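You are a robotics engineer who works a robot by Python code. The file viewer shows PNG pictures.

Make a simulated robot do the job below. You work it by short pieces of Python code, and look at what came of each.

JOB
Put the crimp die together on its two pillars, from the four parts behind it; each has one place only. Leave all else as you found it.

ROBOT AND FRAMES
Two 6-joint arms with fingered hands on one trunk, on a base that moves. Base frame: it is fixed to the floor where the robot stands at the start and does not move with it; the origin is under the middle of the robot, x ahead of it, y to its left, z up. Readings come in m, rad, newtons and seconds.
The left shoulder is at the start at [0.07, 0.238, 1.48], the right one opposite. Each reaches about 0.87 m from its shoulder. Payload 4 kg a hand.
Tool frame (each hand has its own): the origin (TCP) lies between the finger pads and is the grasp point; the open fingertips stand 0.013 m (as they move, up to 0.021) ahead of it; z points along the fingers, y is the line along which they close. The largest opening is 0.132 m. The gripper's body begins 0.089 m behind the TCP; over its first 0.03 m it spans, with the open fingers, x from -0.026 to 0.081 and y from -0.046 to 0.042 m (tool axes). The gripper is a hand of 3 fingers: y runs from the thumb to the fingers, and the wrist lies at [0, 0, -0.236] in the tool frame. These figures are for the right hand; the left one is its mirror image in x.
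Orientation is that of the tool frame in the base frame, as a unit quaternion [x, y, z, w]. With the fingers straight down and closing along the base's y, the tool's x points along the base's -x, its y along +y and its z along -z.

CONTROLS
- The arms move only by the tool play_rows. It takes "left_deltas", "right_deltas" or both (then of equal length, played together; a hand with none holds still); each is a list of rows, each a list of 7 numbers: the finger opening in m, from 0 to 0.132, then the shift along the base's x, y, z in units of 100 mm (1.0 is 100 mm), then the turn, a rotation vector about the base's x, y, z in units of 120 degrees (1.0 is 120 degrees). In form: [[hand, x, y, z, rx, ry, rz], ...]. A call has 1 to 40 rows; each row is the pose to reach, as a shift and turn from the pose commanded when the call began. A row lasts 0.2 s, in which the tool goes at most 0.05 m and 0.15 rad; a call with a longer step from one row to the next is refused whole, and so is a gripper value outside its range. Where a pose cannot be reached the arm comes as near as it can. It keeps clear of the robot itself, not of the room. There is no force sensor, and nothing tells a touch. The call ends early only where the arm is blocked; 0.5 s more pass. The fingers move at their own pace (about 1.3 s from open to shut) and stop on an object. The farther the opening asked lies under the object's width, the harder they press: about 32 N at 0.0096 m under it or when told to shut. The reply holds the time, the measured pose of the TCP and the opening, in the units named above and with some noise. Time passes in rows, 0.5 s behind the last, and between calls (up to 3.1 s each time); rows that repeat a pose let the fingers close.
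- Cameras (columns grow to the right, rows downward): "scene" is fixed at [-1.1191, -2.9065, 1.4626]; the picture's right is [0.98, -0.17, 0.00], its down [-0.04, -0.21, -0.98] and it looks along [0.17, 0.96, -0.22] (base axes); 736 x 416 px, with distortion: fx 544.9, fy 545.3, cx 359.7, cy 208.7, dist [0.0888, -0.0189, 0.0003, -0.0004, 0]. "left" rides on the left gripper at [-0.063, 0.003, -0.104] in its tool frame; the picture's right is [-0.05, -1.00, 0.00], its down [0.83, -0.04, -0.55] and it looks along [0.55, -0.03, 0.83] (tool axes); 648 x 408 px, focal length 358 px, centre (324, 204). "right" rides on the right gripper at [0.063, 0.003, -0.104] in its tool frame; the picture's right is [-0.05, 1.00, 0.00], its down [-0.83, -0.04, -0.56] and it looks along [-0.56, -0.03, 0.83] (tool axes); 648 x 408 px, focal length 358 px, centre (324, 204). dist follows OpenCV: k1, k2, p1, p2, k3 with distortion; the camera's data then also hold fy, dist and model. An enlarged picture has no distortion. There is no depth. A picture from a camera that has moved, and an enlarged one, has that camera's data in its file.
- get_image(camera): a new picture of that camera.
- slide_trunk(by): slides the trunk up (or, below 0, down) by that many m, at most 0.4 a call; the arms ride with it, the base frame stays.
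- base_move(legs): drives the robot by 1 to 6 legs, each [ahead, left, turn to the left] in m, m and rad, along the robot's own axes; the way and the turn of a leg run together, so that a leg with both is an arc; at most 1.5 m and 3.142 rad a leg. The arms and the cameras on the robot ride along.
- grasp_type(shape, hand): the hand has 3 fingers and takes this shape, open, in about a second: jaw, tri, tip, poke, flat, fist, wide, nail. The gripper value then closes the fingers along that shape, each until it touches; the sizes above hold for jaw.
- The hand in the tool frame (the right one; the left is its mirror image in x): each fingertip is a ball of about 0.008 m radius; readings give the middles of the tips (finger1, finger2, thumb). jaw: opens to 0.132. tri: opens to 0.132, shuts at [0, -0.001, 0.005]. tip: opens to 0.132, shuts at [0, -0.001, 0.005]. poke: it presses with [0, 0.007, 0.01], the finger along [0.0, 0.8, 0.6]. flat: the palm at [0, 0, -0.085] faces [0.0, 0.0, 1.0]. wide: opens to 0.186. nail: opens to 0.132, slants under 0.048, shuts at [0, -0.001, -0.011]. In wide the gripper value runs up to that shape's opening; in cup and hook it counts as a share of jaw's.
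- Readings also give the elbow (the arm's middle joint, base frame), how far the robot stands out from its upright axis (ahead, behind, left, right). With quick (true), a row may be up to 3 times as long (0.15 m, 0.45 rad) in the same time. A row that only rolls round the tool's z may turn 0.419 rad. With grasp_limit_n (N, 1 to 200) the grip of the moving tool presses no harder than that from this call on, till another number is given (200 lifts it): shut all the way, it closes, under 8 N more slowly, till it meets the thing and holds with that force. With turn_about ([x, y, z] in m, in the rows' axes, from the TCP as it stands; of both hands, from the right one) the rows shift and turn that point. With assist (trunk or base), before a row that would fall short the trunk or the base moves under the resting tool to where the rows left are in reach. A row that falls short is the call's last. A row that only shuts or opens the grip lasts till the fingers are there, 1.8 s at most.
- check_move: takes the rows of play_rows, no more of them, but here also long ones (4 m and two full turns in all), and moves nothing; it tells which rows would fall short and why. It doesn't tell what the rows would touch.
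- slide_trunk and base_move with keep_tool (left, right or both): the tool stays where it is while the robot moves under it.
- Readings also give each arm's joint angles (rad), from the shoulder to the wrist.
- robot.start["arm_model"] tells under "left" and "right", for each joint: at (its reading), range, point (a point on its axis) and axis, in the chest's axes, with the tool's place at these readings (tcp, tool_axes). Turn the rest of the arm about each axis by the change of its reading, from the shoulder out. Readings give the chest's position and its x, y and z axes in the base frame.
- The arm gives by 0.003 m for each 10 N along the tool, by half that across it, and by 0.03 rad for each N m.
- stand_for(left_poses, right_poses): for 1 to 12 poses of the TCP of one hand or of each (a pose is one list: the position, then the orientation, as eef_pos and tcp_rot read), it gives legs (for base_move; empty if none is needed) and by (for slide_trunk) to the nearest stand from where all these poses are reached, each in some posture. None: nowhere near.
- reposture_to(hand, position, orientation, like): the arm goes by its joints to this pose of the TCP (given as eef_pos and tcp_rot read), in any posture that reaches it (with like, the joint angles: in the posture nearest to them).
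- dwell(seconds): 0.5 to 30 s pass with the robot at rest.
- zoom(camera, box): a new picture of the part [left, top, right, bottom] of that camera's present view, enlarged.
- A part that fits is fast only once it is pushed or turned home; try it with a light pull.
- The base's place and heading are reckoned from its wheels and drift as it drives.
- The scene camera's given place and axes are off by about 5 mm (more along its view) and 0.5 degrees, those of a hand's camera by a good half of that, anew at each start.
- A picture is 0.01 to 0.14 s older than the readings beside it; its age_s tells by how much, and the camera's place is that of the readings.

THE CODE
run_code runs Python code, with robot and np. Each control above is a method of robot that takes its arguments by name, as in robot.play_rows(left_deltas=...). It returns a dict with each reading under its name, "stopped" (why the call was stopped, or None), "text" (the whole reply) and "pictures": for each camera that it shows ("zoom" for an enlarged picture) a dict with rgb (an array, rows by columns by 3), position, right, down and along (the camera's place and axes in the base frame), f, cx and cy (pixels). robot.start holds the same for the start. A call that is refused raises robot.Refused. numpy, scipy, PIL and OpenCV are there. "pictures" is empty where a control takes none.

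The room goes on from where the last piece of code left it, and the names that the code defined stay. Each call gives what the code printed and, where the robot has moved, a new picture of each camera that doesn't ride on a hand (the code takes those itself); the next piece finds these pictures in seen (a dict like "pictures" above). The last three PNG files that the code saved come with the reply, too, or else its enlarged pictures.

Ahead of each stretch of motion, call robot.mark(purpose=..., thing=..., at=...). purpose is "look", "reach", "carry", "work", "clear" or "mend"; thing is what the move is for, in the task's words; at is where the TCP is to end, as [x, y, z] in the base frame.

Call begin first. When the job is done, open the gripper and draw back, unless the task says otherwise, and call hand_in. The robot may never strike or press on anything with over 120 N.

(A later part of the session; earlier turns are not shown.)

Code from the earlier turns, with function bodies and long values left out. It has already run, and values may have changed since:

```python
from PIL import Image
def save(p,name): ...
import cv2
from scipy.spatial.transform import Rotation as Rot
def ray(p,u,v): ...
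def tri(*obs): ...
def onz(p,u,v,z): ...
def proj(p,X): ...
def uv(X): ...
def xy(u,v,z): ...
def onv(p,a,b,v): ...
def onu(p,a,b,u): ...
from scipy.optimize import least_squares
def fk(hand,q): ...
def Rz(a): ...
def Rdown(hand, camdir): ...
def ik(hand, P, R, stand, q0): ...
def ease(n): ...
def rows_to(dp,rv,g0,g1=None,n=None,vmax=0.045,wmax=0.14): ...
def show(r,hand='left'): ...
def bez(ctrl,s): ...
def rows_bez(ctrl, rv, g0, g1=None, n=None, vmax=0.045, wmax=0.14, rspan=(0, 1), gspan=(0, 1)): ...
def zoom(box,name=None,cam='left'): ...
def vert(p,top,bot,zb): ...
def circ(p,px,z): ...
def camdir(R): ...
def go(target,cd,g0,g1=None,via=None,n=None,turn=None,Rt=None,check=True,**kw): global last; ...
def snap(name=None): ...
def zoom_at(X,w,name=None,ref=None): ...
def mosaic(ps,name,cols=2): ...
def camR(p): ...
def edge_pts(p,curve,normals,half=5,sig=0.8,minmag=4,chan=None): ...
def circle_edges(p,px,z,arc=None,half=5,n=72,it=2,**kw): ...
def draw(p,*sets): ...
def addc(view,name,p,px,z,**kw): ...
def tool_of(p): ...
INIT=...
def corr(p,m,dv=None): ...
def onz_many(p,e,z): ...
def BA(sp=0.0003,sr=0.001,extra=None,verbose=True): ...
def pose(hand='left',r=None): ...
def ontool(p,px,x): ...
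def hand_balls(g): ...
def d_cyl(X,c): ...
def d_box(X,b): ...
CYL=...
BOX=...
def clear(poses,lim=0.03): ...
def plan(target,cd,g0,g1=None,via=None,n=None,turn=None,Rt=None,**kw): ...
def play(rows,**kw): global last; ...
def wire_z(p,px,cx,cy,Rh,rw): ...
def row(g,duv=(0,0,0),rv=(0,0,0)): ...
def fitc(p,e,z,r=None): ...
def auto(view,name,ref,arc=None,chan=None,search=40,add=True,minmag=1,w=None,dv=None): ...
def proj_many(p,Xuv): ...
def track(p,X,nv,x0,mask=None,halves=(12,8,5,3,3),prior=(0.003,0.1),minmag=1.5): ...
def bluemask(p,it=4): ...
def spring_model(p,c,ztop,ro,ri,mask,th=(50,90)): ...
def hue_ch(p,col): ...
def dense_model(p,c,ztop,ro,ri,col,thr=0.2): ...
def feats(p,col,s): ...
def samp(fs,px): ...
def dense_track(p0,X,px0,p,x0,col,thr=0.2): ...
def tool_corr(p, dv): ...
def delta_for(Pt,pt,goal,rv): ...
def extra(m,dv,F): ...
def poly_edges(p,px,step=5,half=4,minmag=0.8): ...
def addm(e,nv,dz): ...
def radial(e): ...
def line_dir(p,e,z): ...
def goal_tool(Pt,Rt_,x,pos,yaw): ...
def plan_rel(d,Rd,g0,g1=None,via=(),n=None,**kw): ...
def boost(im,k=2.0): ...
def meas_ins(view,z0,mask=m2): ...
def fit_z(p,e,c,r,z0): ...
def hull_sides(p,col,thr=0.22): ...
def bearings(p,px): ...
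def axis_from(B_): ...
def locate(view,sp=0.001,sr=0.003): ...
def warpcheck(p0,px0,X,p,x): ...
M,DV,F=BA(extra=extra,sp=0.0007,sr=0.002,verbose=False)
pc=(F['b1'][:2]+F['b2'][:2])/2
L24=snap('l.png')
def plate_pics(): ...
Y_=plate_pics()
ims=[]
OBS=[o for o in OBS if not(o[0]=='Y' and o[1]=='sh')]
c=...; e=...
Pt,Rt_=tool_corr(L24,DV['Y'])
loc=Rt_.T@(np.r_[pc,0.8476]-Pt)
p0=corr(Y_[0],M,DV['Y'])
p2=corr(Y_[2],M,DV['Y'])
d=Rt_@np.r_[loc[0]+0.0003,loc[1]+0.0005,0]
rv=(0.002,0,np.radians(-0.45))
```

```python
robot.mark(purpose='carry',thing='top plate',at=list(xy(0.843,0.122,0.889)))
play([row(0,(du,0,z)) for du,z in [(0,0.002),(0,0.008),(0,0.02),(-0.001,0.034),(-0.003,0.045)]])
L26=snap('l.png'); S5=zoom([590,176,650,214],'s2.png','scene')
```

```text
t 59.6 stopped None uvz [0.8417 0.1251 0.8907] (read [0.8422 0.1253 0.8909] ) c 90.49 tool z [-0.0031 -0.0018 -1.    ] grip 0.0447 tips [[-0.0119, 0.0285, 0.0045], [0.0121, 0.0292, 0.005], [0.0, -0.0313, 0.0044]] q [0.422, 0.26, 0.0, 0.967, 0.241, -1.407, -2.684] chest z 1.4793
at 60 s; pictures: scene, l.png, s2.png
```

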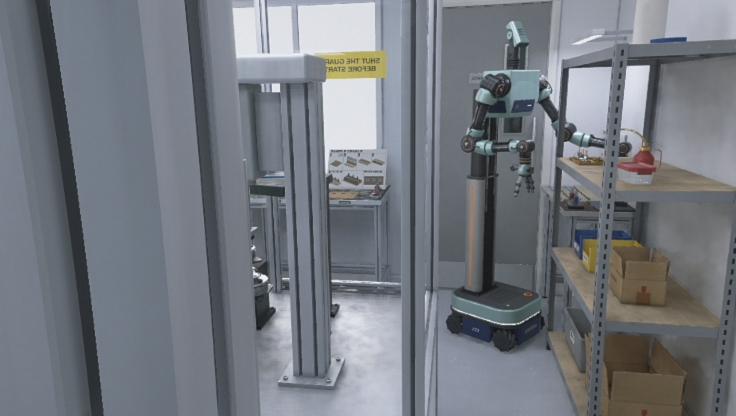

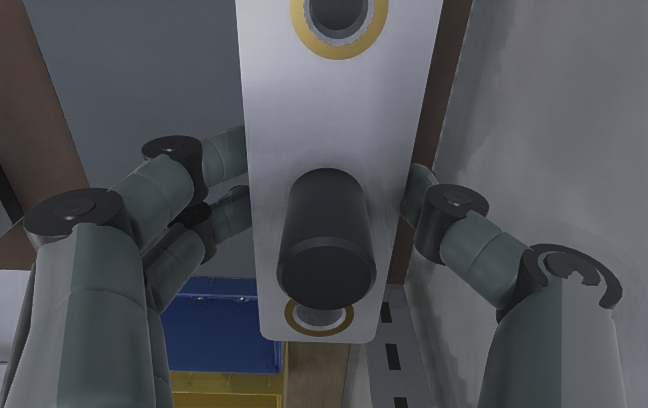

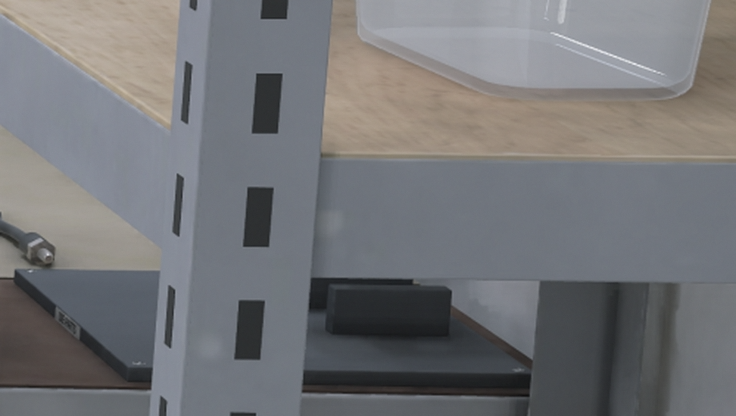

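```python
rows=plan((0.658,0.1205,0.945),270.5,0.0,0.0,via=[(0.82,0.123,0.945),(0.74,0.121,0.95)],turn=+1,n=34)
print(np.max(np.linalg.norm(np.diff(np.array(rows)[:,4:],axis=0),axis=1))*np.radians(120))
robot.mark(purpose='carry',thing='top plate',at=list(xy(0.658,0.1205,0.945)))
play(rows)
L27=snap('l.png'); S5=zoom([560,170,610,204],'s2.png','scene')
```

```text
34 rows, clearance mm {'shank': -5.0, 'wall': 27.9} | every row is in reach
0.13834699247957022
t 67.3 stopped None uvz [0.6577 0.1198 0.945 ] (read [0.6576 0.1209 0.944 ] ) c -90.02 tool z [-0.0108  0.0037 -0.9999] grip 0.0447 tips [[-0.0119, 0.0285, 0.0045], [0.0121, 0.0292, 0.005], [0.0, -0.0313, 0.0044]] q [-0.112, 0.105, 0.0, 1.852, 0.11, -1.747, 0.628] chest z 1.4791
at 67 s; pictures: scene, l.png, s2.png
```

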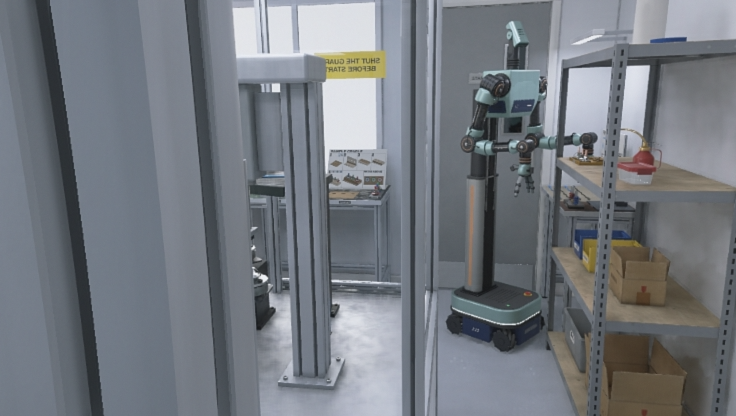

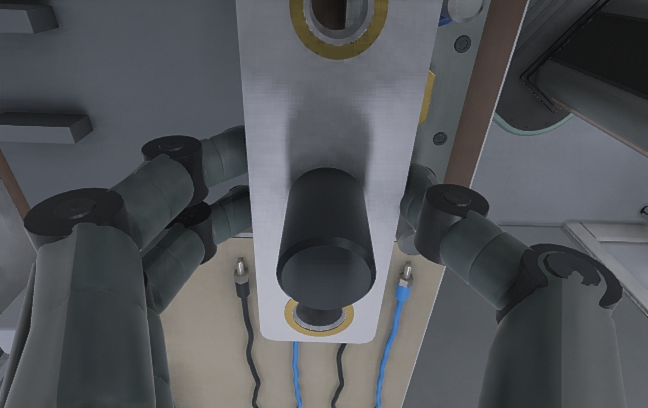

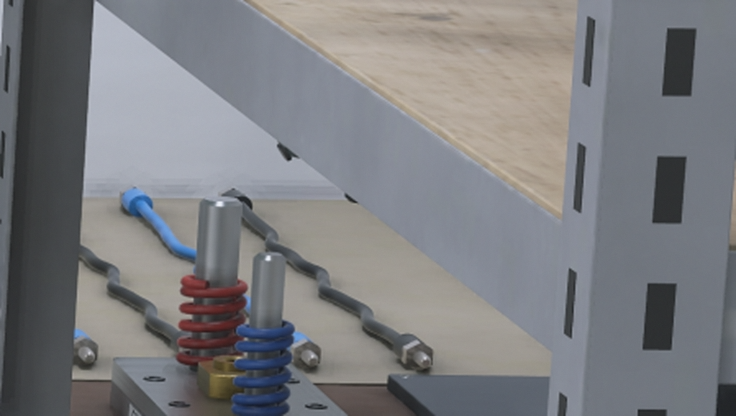

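```python
for k in ('shank',): CYL.pop(k,None)
BOX.pop('plate',None)
ims=[auto('Z','s_nl',L27),auto('Z','s_nh',L27),auto('Z','t1',L27,arc=(350,190),minmag=0.5,w=108),auto('Z','t2',L27,arc=(20,185),minmag=0.5,w=108,search=25)]
locate('Z',sp=0.0015,sr=0.004)
for v,n,p,e in OBS:
    if v=='Z':
        c=F[n]; w=onz_many(corr(p,M,DV['Z']),e,c[2]); r_=np.linalg.norm(w[:,:2]-c[:2],axis=1)-c[3]; print(n,'mean/rms mm',round(r_.mean()*1000,3),round(r_.std()*1000,3))
mosaic(ims,'m1.png')
def plate_pics(): return [zoom([274,0,404,82]),zoom([256,228,396,316]),zoom([266,280,374,348])]
Zp=plate_pics(); mosaic([boost(p['rgb'],1.5) for p in Zp],'m2.png')
```

```text
Z s_nl shift (-5, np.int64(-1)) 72 [0.5764 0.0897 0.005 ]
Z s_nh shift (-6, np.int64(-2)) 72 [0.5761 0.1497 0.005 ]
Z t1 shift (-6, np.int64(2)) 39 [0.6067 0.0641 0.005 ]
Z t2 shift (-7, np.int64(-3)) 25 [0.606  0.1757 0.0075]
Z view correction [-0.2366 -0.4709  0.2283  3.1244 -0.0118  1.9196] cost 3.4
s_nl mean/rms mm 0.044 0.045
s_nh mean/rms mm 0.026 0.05
t1 mean/rms mm 0.008 0.016
t2 mean/rms mm 0.006 0.035
at 67 s; pictures: m1.png, m2.png
```

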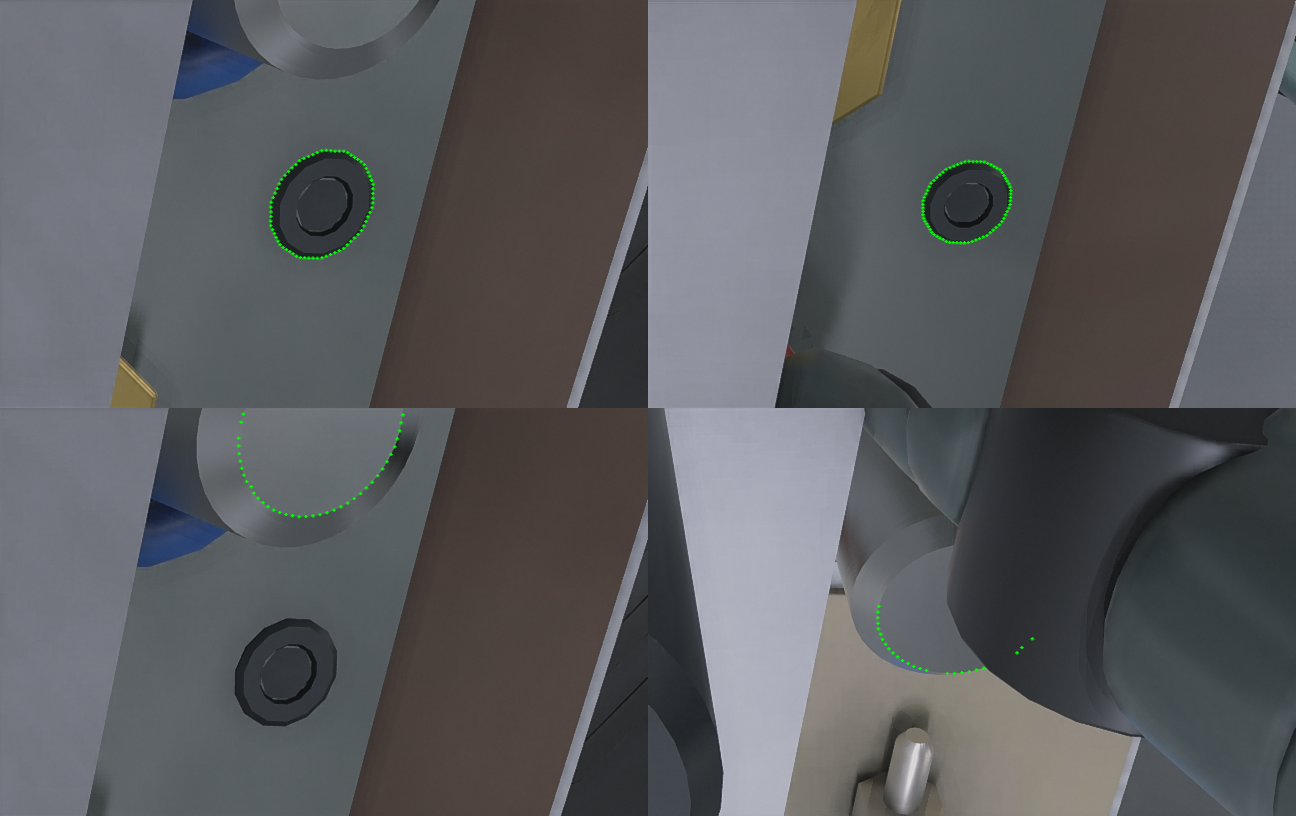

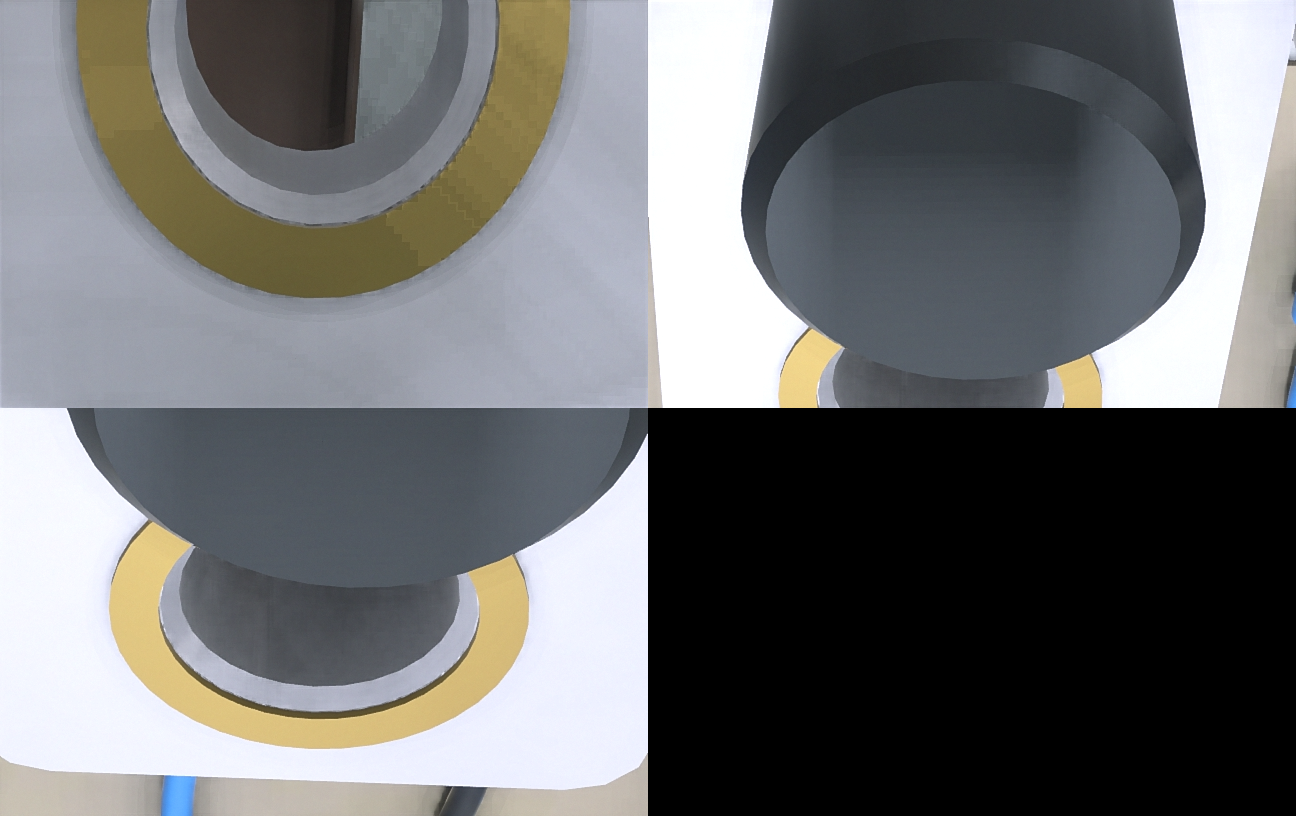

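```python
o=OBS[-1]; OBS[-1]=(o[0],o[1],o[2],o[3][o[3][:,0]<335])
M,DV,F=BA(extra=extra,sp=0.0007,sr=0.002,verbose=False); INIT.update({k:list(v) for k,v in F.items()}); print(M*1000,{k:F[k] for k in ('t1','t2','b1','b2','sh')},DV['Y']*1000,DV['Z']*1000)
PO=np.r_[(F['b1'][:2]+F['b2'][:2])/2,(F['b1'][2]+F['b2'][2])/2]
PM={k:np.r_[F[k][:3]-PO,F[k][3]] for k in ('b1','b2','sh')}
p0=corr(Y_[0],M,DV['Y']); ee,cc=circle_edges(p0,[(193,5),(446,5),(318,130),(230,90),(405,90)],0.828,arc=(10,170),half=4,minmag=0.4)
s=least_squares(lambda x:np.linalg.norm(onz_many(p0,ee,x[0])[:,:2]-F['b2'][:2],axis=1)-x[1],[0.828,0.0074],x_scale=1e-3); print('bore bottom z, r',s.x)
def circle_pts(c,a0,a1,n=40):
    a=np.radians(np.linspace(a0,a1,n)); return np.c_[c[0]+c[3]*np.cos(a),c[1]+c[3]*np.sin(a),np.full(n,c[2])]
ARCS=[('b2',0,(170,370),[1,0,-1]),('sh',1,(0,355),None),('b1',2,(140,400),[1,0,-1])]
def fit_plate(pics,dv,x0,halves=(14,6,3,2)):
    x=np.array(x0,float); pcs=[corr(p,M,dv) for p in pics]; T=lambda x,X:X@Rot.from_rotvec(x[3:]).as_matrix().T+x[:3]
    for h in halves:
        dat=[]
        for nme,i,(a0,a1),ch in ARCS:
            X=circle_pts(PM[nme],a0,a1,50); cur=proj_many(pcs[i],T(x,X)); tg_=np.gradient(cur,axis=0); nv=np.c_[tg_[:,1],-tg_[:,0]]; nv/=np.linalg.norm(nv,axis=1)[:,None]
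            es=[edge_pts(pcs[i],[c],[n_],half=h,chan=ch,minmag=0.5) for c,n_ in zip(cur,nv)]; k=np.array([len(e)>0 for e in es])
            dat.append((i,X[k],np.array([e[0] for e in es if len(e)]),nv[k]))
        sol=least_squares(lambda x:np.concatenate([((proj_many(pcs[i],T(x,X))-e)*nv).sum(1) for i,X,e,nv in dat]),x,loss='cauchy',f_scale=max(0.7,h/4),x_scale=[1e-3]*3+[0.02]*3); x=sol.x
    print('n',len(sol.fun),'median px',np.median(np.abs(sol.fun)))
    return x,[draw(pics[i],e,proj_many(pcs[i],T(x,X))) for i,X,e,nv in dat]
def report(x):
    Ro=Rot.from_rotvec(x[3:]).as_matrix(); big=x[:3]+Ro@(PM['b1'][:3]+[0,0,-0.02]); small=x[:3]+Ro@(PM['b2'][:3]+[0,0,-0.02])
    print('big bore foot - thick top mm',(big-F['t2'][:3])*1000,'small - thin',(small-F['t1'][:3])*1000,'plate up axis deg',np.degrees(Ro[:2,2]))
Pt,Rt_=tool_corr(L27,DV['Z'])
z0=Pt[2]+0.004
a=circ(corr(Zp[0],M,DV['Z']),[(77,30),(570,30),(318,297),(130,200),(500,210)],z0); b=circ(corr(Zp[2],M,DV['Z']),[(109,200),(529,195),(320,341),(170,300),(470,298)],z0); print(a,b)
yaw0=np.arctan2(*(a-b)[[1,0]])-np.arctan2(*(PM['b2']-PM['b1'])[[1,0]])
xp,ims=fit_plate(Zp,DV['Z'],np.r_[(a[:2]+b[:2])/2,z0,0,0,yaw0]); report(xp); print(xp,Pt); mosaic(ims,'m1.png')
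```

```text
[-1.0082  0.0943  0.8766  4.7732 -1.254  -0.8969] {'t1': array([0.6066, 0.0641, 0.8962, 0.005 ]), 't2': array([0.6054, 0.1762, 0.9024, 0.0075]), 'b1': array([0.8468, 0.0666, 0.848 , 0.0146]), 'b2': array([0.8457, 0.1788, 0.8479, 0.0121]), 'sh': array([0.8462, 0.1227, 0.8837, 0.011 ])} [-0.281  -1.3824 -0.6403 -1.385  -0.8782  0.6664] [ 0.0758 -0.3251  0.2552  2.368  -0.2468  1.5621]
bore bottom z, r [0.8313 0.0072]
[0.6575 0.0636 0.0121] [0.6571 0.1771 0.0146]
n 144 median px 0.25936370282690724
big bore foot - thick top mm [51.4588 -0.3382 27.9144] small - thin [50.592  -0.453  33.0688] plate up axis deg [ 0.9831 -0.4748]
[ 0.6574  0.1196  0.9498 -0.0271  0.013  -3.1485] [0.6578 0.1197 0.9454]
at 67 s; pictures: m1.png
```

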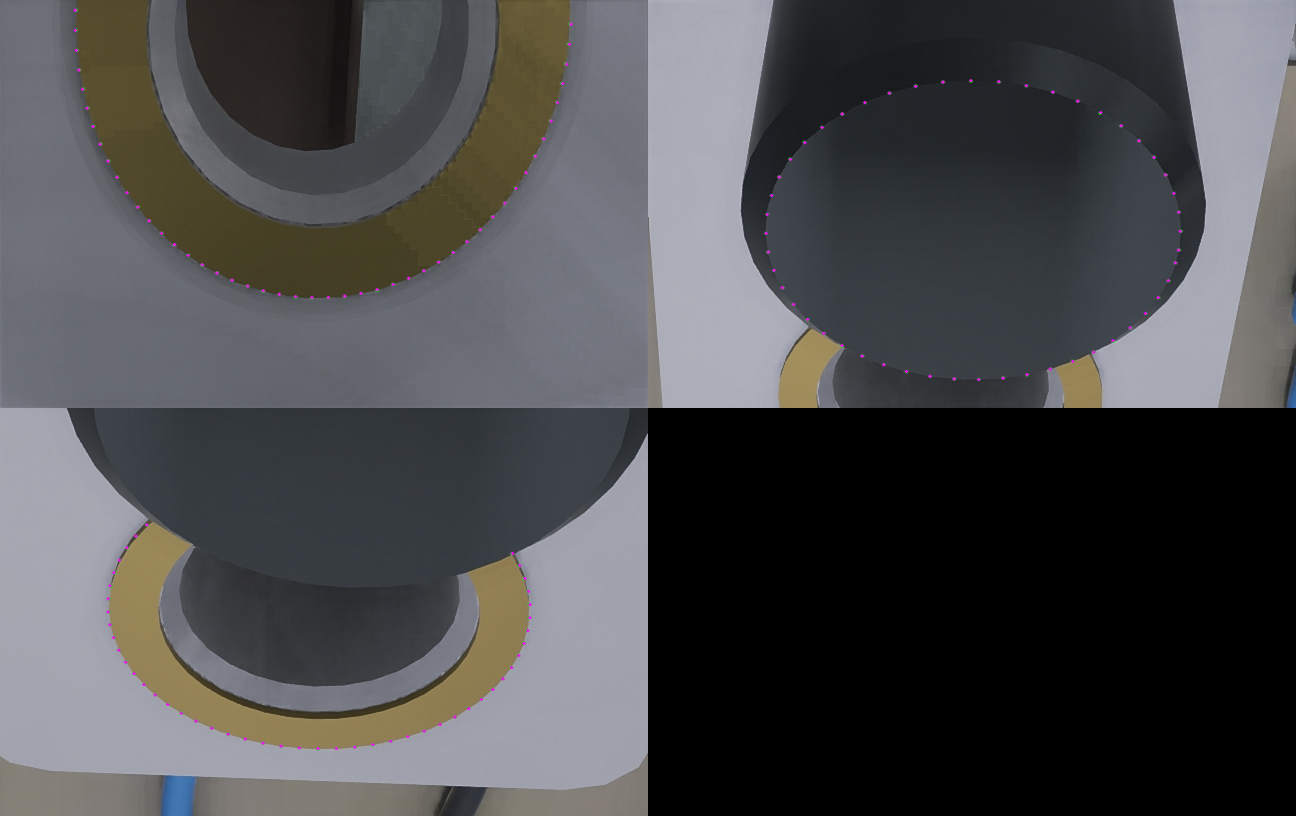

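```python
YAW_P=np.degrees(np.arctan2(*(F['t2']-F['t1'])[[1,0]])-np.arctan2(*(PM['b1']-PM['b2'])[[1,0]])); print(YAW_P)
PC=(F['t1'][:2]+F['t2'][:2])/2
Pg,Rd=goal_tool(Pt,Rt_,xp,[PC[0],PC[1],0.926],YAW_P); d=Pg-Pt; rv=Rot.from_matrix(Rd).as_rotvec(); print(d,np.degrees(rv))
robot.mark(purpose='carry',thing='top plate',at=list(xy(*Pg)))
play(rows_bez([xy(d[0],d[1],-0.006),xy(*d)],xy(*rv),0.0,n=6))
L28=snap('l.png'); Ap=plate_pics(); S5=zoom([560,176,590,196],'s2.png','scene'); mosaic([boost(p['rgb'],1.5) for p in Ap],'m2.png')
```

```text
180.03514060239493
[-0.0513  0.0005 -0.0238] [-0.471  -0.9849  0.4388]
t 68.8 stopped None uvz [0.6063 0.1203 0.9204] (read [0.6067 0.121  0.9217] ) c -89.45 tool z [ 0.0104 -0.0102 -0.9999] grip 0.0447 tips [[-0.0119, 0.0285, 0.0045], [0.0121, 0.0292, 0.005], [0.0, -0.0313, 0.0044]] q [-0.264, -0.005, 0.0, 1.916, -0.002, -1.641, 0.607] chest z 1.4791
at 69 s; pictures: scene, l.png, s2.png, m2.png
```

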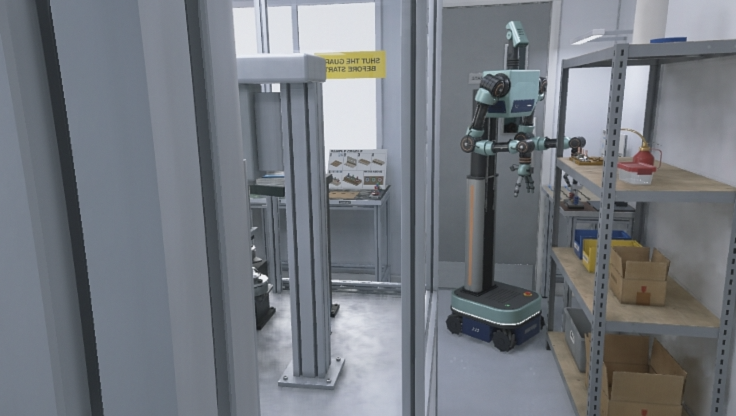

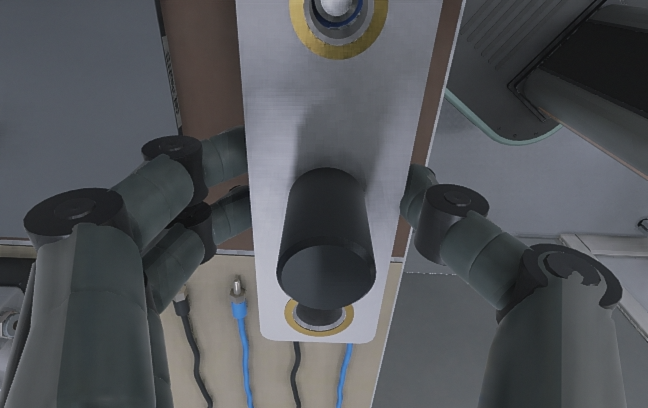

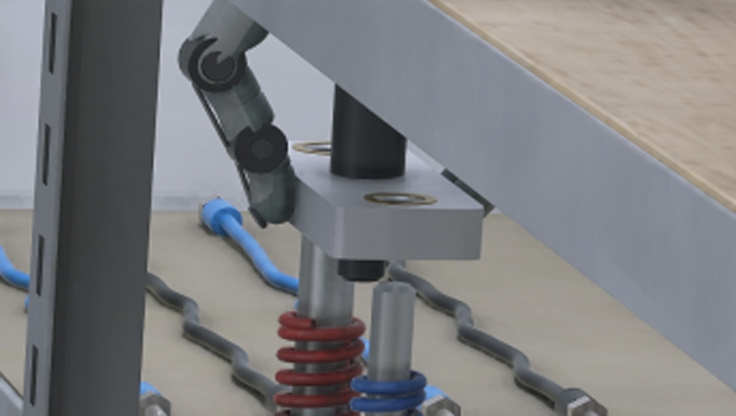

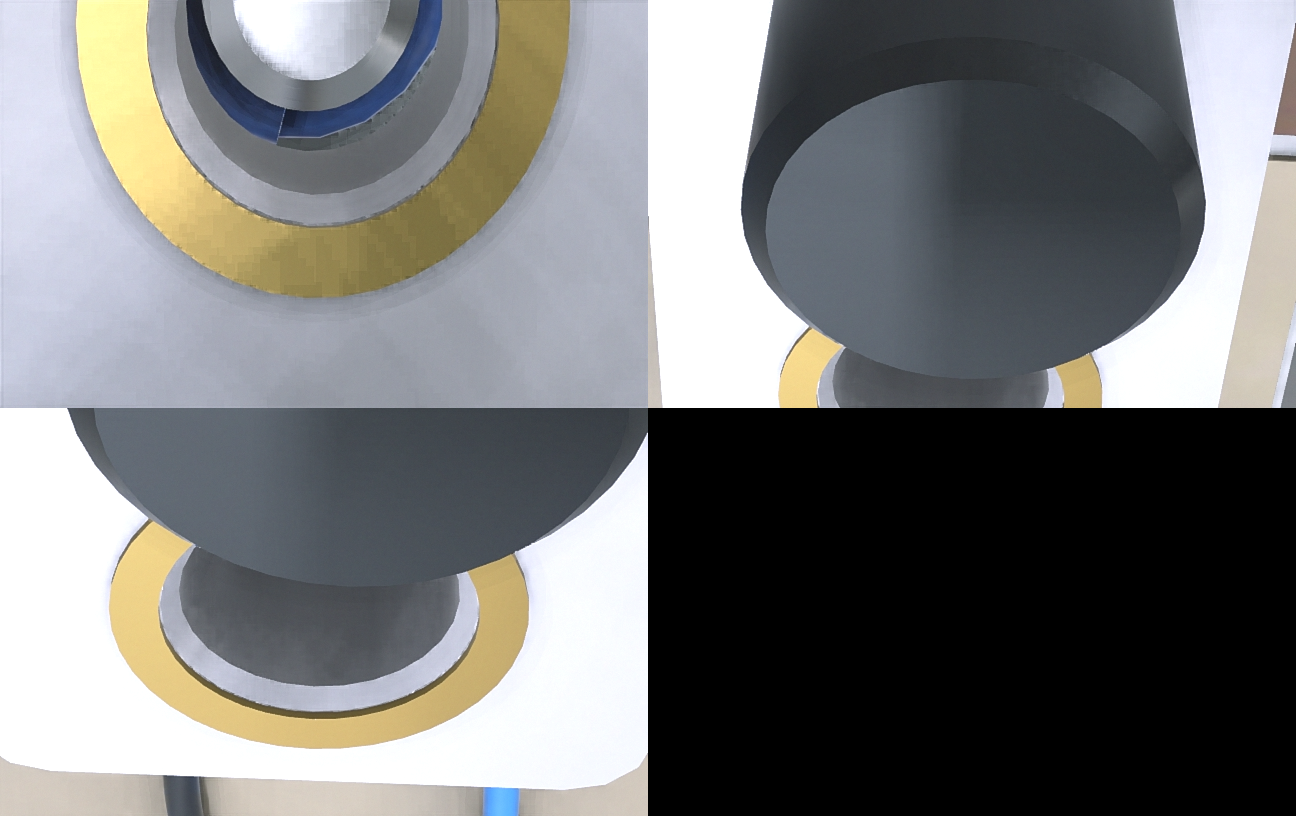

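```python
e,c=circle_edges(corr(Ap[0],M),[(234,8),(390,8),(312,79),(258,55),(366,55)],F['t1'][2],arc=(10,170),half=4,minmag=0.5); print(c); OBS.append(('AA','t1',Ap[0],e))
locate('AA',sp=0.0007,sr=0.002); Pt,Rt_=tool_corr(L28,DV['AA'])
xp,ims=fit_plate(Ap,DV['AA'],np.r_[PC,0.926,0,0,np.radians(YAW_P)],halves=(25,14,6,3,2)); report(xp); print(xp,Pt); mosaic(ims+[draw(Ap[0],e)],'m1.png')
```

```text
[0.6065 0.0636 0.005 ]
AA view correction [ 0.2539  0.3943  0.1512  0.4214 -0.263  -0.0166] cost 0.6
n 144 median px 0.253365556311009
big bore foot - thick top mm [-0.0065  0.4449  2.2101] small - thin [0.086  0.3352 9.0909] plate up axis deg [-0.2593  0.4011]
[ 0.6059  0.1207  0.925  -0.0071  0.011   3.143 ] [0.6064 0.1208 0.9206]
at 69 s; pictures: m1.png
```

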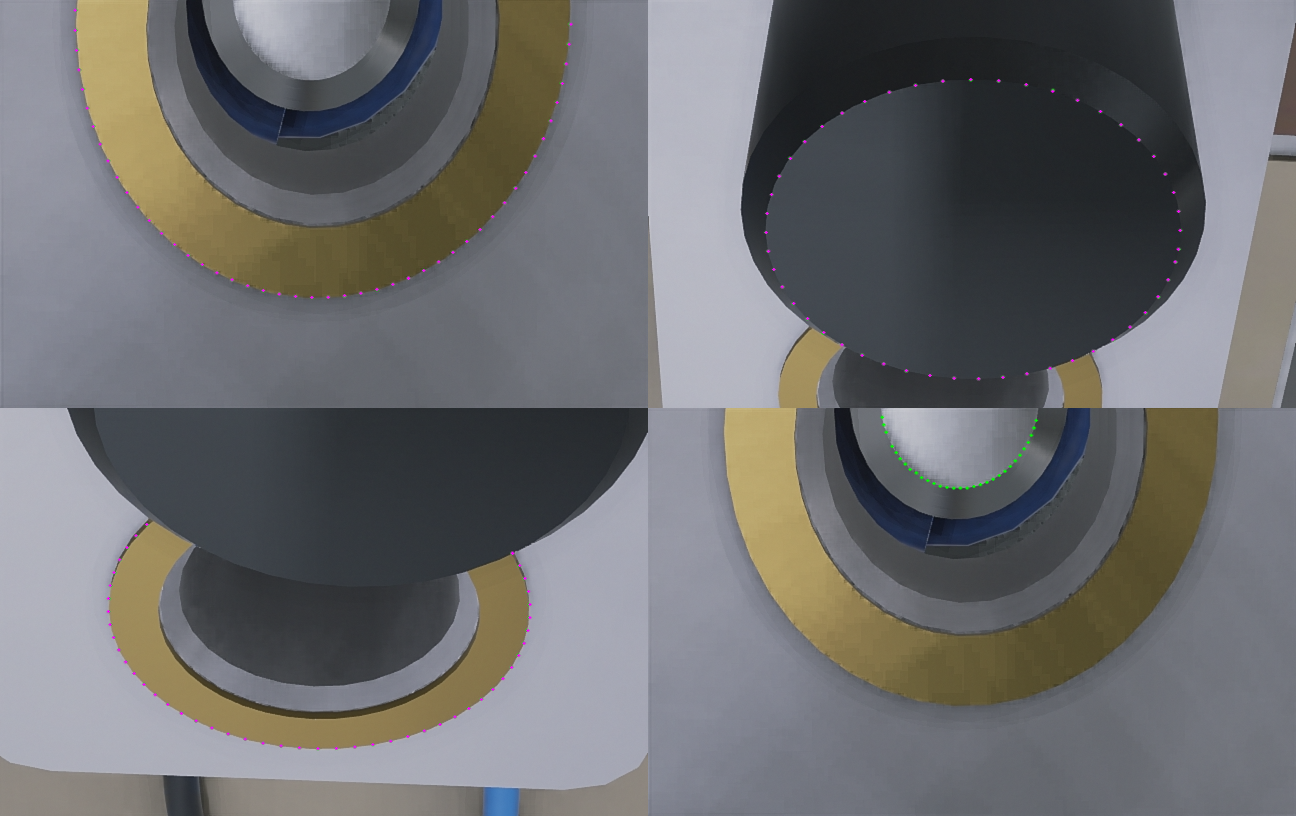

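```python
rv=(np.radians(0.22),np.radians(0.15),0)
robot.mark(purpose='carry',thing='top plate',at=list(xy(0.6064,0.1204,0.8795)))
play([row(0,(0,-0.0004,-z),rv) for z in (0.002,0.005,0.008,0.012,0.016)])
L29=snap('l.png'); Bp=plate_pics(); S5=zoom([560,180,590,200],'s2.png','scene'); save(Bp[0],'m1.png')
```

```text
t 70.1 stopped None uvz [0.6065 0.1202 0.9035] (read [0.6076 0.1208 0.9045] ) c -89.42 tool z [ 0.0078 -0.0089 -0.9999] grip 0.0446 tips [[-0.0119, 0.0285, 0.0045], [0.0121, 0.0292, 0.005], [0.0, -0.0313, 0.0044]] q [-0.258, -0.007, 0.0, 1.861, -0.003, -1.59, 0.606] chest z 1.4791
at 70 s; pictures: scene, l.png, s2.png, m1.png
```

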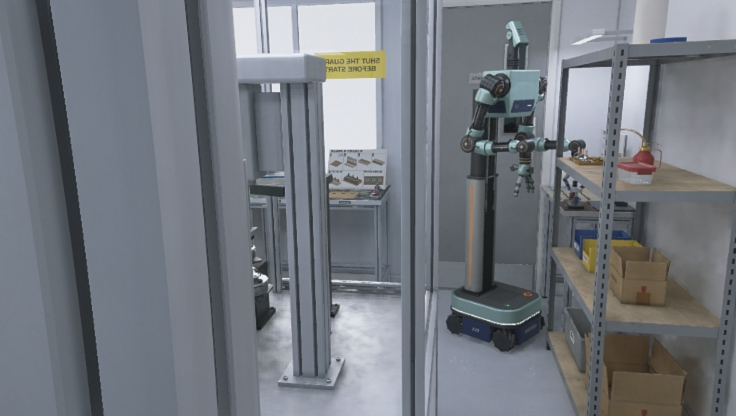

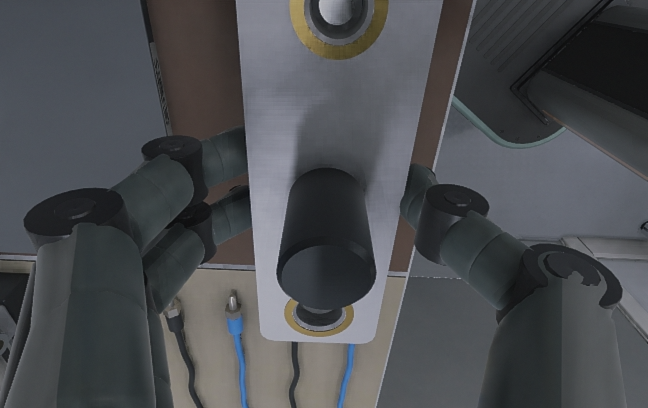

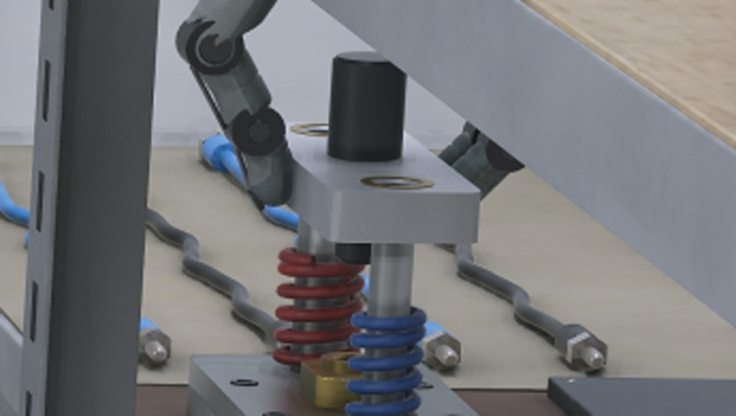

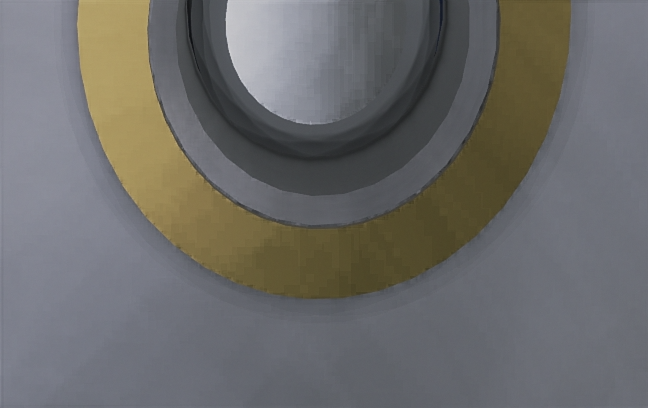

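```python
robot.mark(purpose='carry',thing='top plate',at=list(xy(0.6064,0.1204,0.877)))
play([row(0,(0,0,-z)) for z in (0.004,0.011,0.018,0.023,0.026,0.028)])
L30=snap('l.png'); S5=zoom([560,186,590,206],'s2.png','scene')
```

```text
t 71.5 stopped None uvz [0.6059 0.1197 0.8782] (read [0.6067 0.1203 0.8794] ) c -89.49 tool z [ 0.0084 -0.0091 -0.9999] grip 0.0446 tips [[-0.0119, 0.0285, 0.0045], [0.0121, 0.0292, 0.005], [0.0, -0.0313, 0.0044]] q [-0.25, -0.007, 0.0, 1.77, -0.005, -1.51, 0.606] chest z 1.4795
at 72 s; pictures: scene, l.png, s2.png
```

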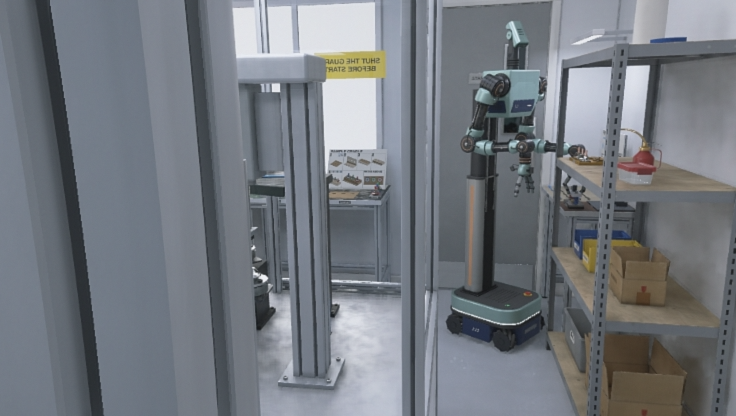

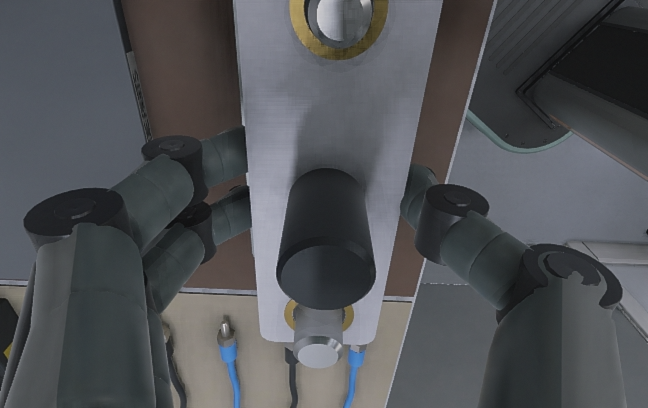

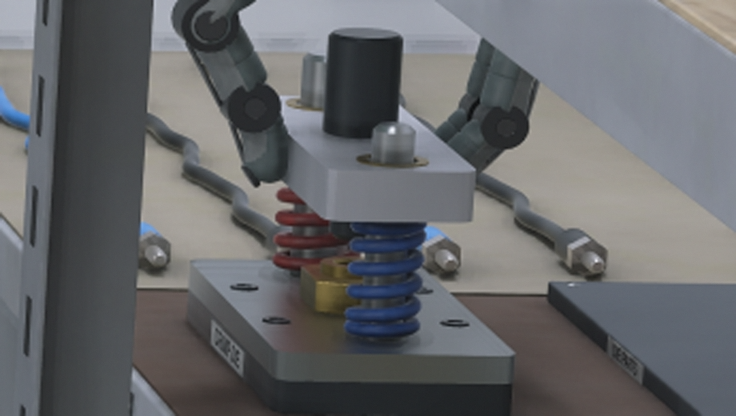

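```python
CYL['shank']=[0.606,0.12,0.0125,0.919]; BOX['plate']=[0.581,0.045,0.864,0.631,0.196,0.883]
robot.mark(purpose='clear',thing='top plate',at=list(xy(0.55,0.13,1.0)))
play([row(0.072,(0,0,0.001))])
rows=plan((0.55,0.13,1.0),270.5,0.072,0.10,via=[(0.606,0.12,0.96),(0.606,0.12,0.99)],n=7,gspan=(0,0.5))
```

```text
t 73.1 stopped None uvz [0.6061 0.1197 0.8785] (read [0.6071 0.1194 0.8786] ) c -89.44 tool z [ 0.008   0.0001 -1.    ] grip 0.0708 tips [[-0.0117, 0.0435, 0.0047], [0.0123, 0.0447, 0.0046], [-0.0002, -0.0455, 0.0036]] q [-0.244, -0.01, 0.0, 1.763, -0.01, -1.51, 0.606] chest z 1.4797
7 rows, clearance mm {'shank': 23.6, 'plate': 11.7} | every row is in reach
at 73 s; pictures: scene
```

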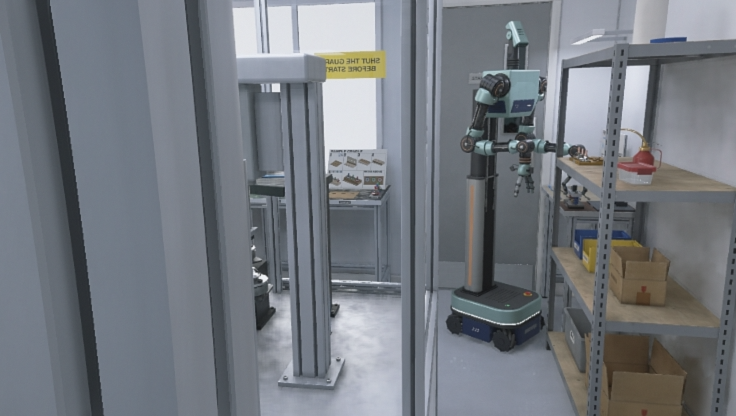

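```python
play(rows)
L31=snap('l.png'); S6=zoom([560,186,590,210],None,'scene'); Image.fromarray(cv2.resize(S6['rgb'],None,fx=1.7,fy=1.7,interpolation=cv2.INTER_CUBIC)).save('s2.png')
Fz=zoom_at(xy(0.606,0.12,0.86),300,'m1.png')
```

```text
t 75.1 stopped None uvz [0.5515 0.1301 0.9983] (read [0.5523 0.1306 0.9997] ) c -89.43 tool z [ 0.0034 -0.0057 -1.    ] grip 0.0982 tips [[-0.012, 0.0582, 0.0059], [0.0116, 0.0583, 0.005], [-0.0004, -0.0591, 0.0047]] q [-0.401, -0.164, 0.0, 2.262, -0.152, -1.848, 0.501] chest z 1.4797
at 75 s; pictures: scene, l.png, s2.png, m1.png
```

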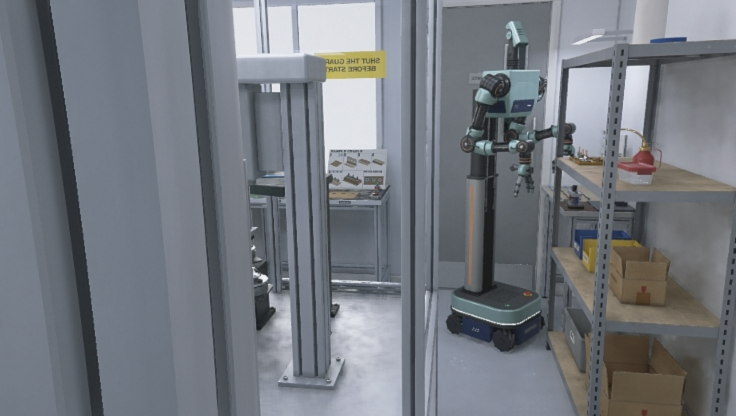

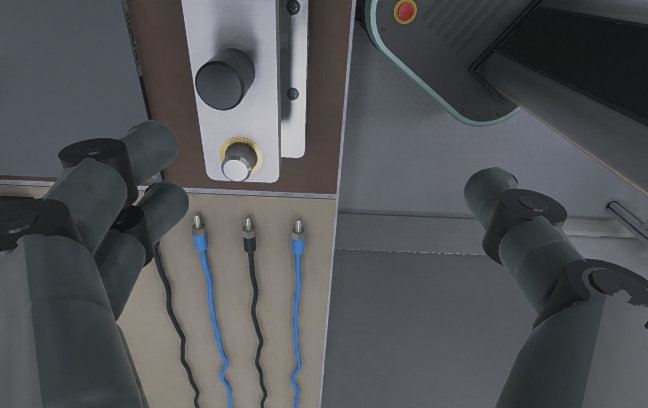

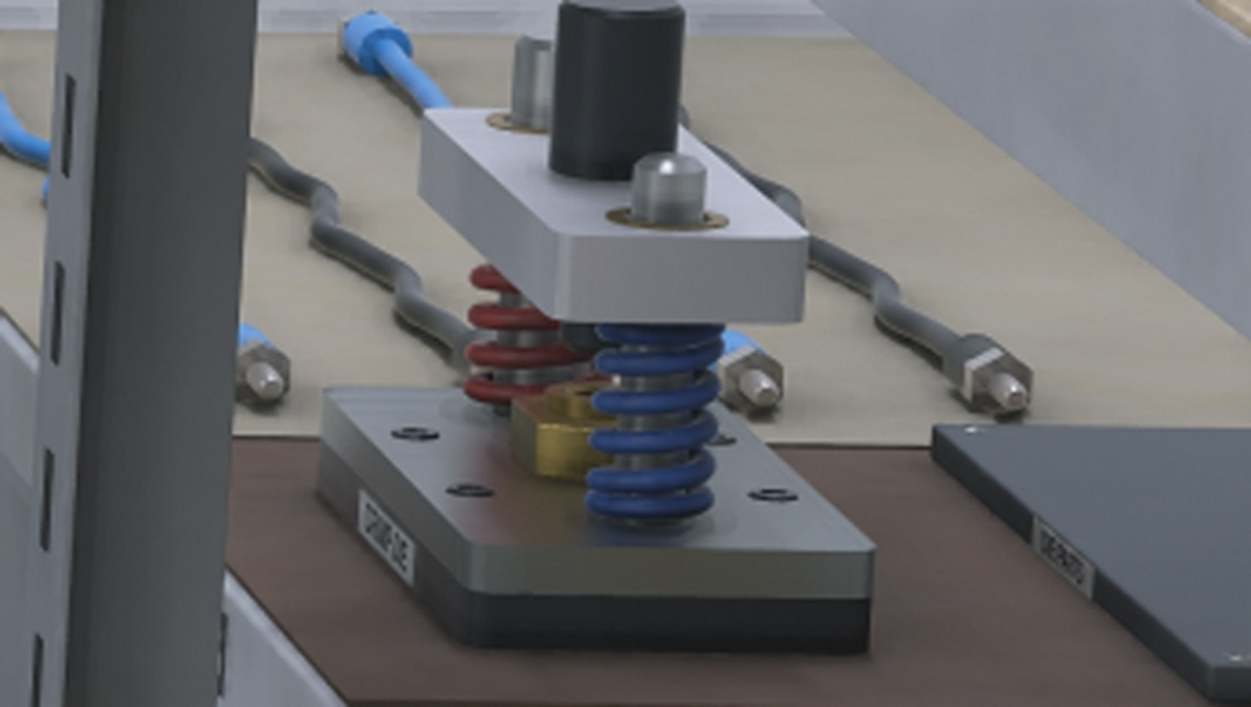

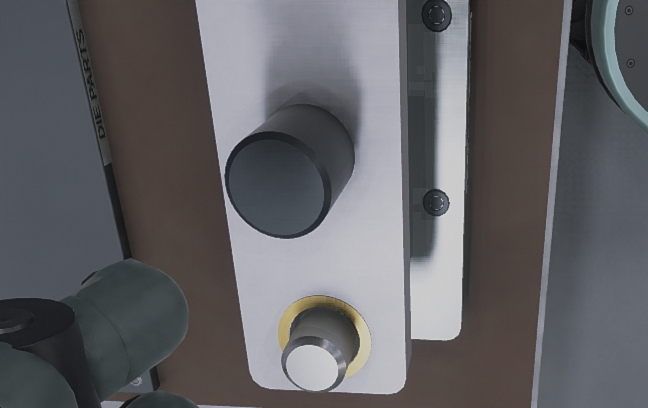

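```python
ims=[auto('FIN','s_nh',L31),auto('FIN','t2',L31,minmag=0.5),auto('FIN','s_nl',L31,arc=(330,210))]
locate('FIN')
INIT['shF']=[PC[0],PC[1],0.9185,F['sh'][3]]; INIT['b1F']=[F['t2'][0],F['t2'][1],0.8827,F['b1'][3]]
ims+=[auto('FIN2','shF',L31,minmag=0.4,dv=DV['FIN']),auto('FIN2','b1F',L31,chan=[1,0,-1],arc=(160,30),dv=DV['FIN'],w=108)]
for v,n,p,e in OBS[-2:]:
    c=np.array(INIT[n]); z,sd=fit_z(corr(p,M,DV['FIN']),e,c,c[3],c[2]); print(n,'z',round(z,4),'rms mm',round(sd*1000,2),'-> plate top',round(z-(PM['sh'][2] if n=='shF' else 0),4))
print('die base top',F['pocket'][2],'spring wire top on tray approx',0.8465+0.0026-F['r3'][2])
mosaic(ims,'m1.png')
```

```text
FIN s_nh shift (-1, np.int64(-9)) 72 [0.5756 0.1488 0.0049]
FIN t2 shift (3, np.int64(-10)) 72 [0.605  0.175  0.0075]
FIN s_nl shift (-1, np.int64(-9)) 47 [0.5763 0.0889 0.0049]
FIN view correction [ 0.6505  0.0042  0.9019  3.1416  2.1777 -1.0061] cost 2.8
FIN2 shF shift (-2, np.int64(-1)) 72 [0.6062 0.1201 0.011 ]
FIN2 b1F shift (-1, np.int64(1)) 47 [0.6055 0.1764 0.0146]
shF z 0.9188 rms mm 0.13 -> plate top 0.883
b1F z 0.8832 rms mm 0.06 -> plate top 0.8832
die base top 0.8199710360544865 spring wire top on tray approx 0.04381233358591352
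at 75 s; pictures: m1.png
```

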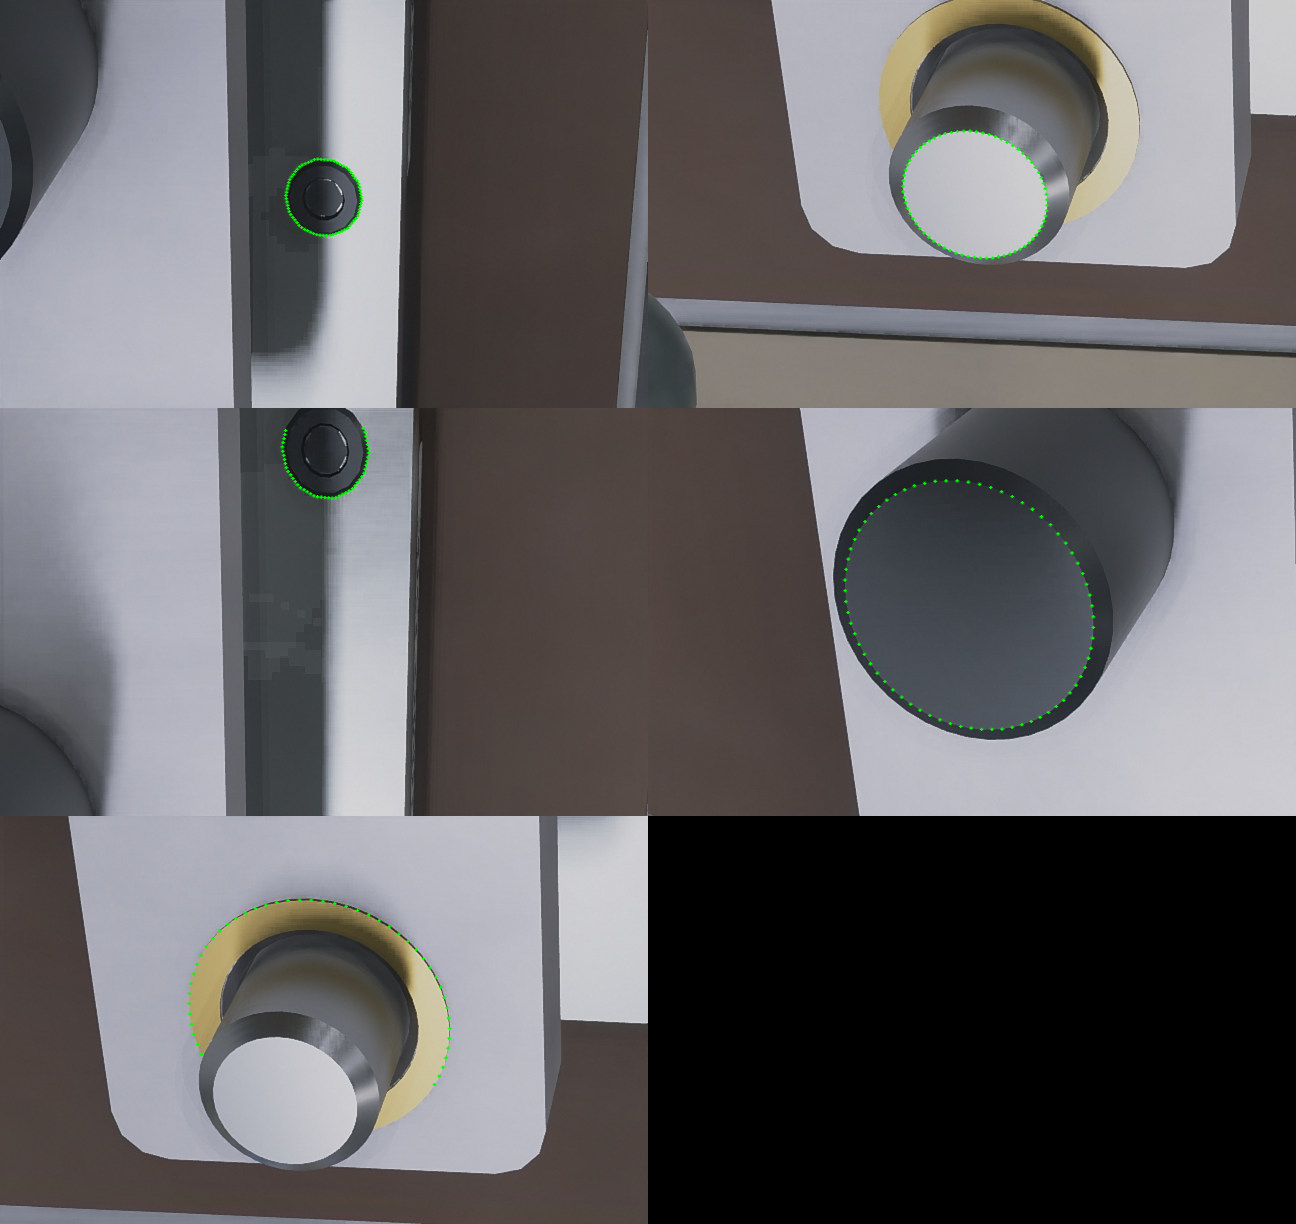

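Request:
hand_in()

```text
Handed in.
```

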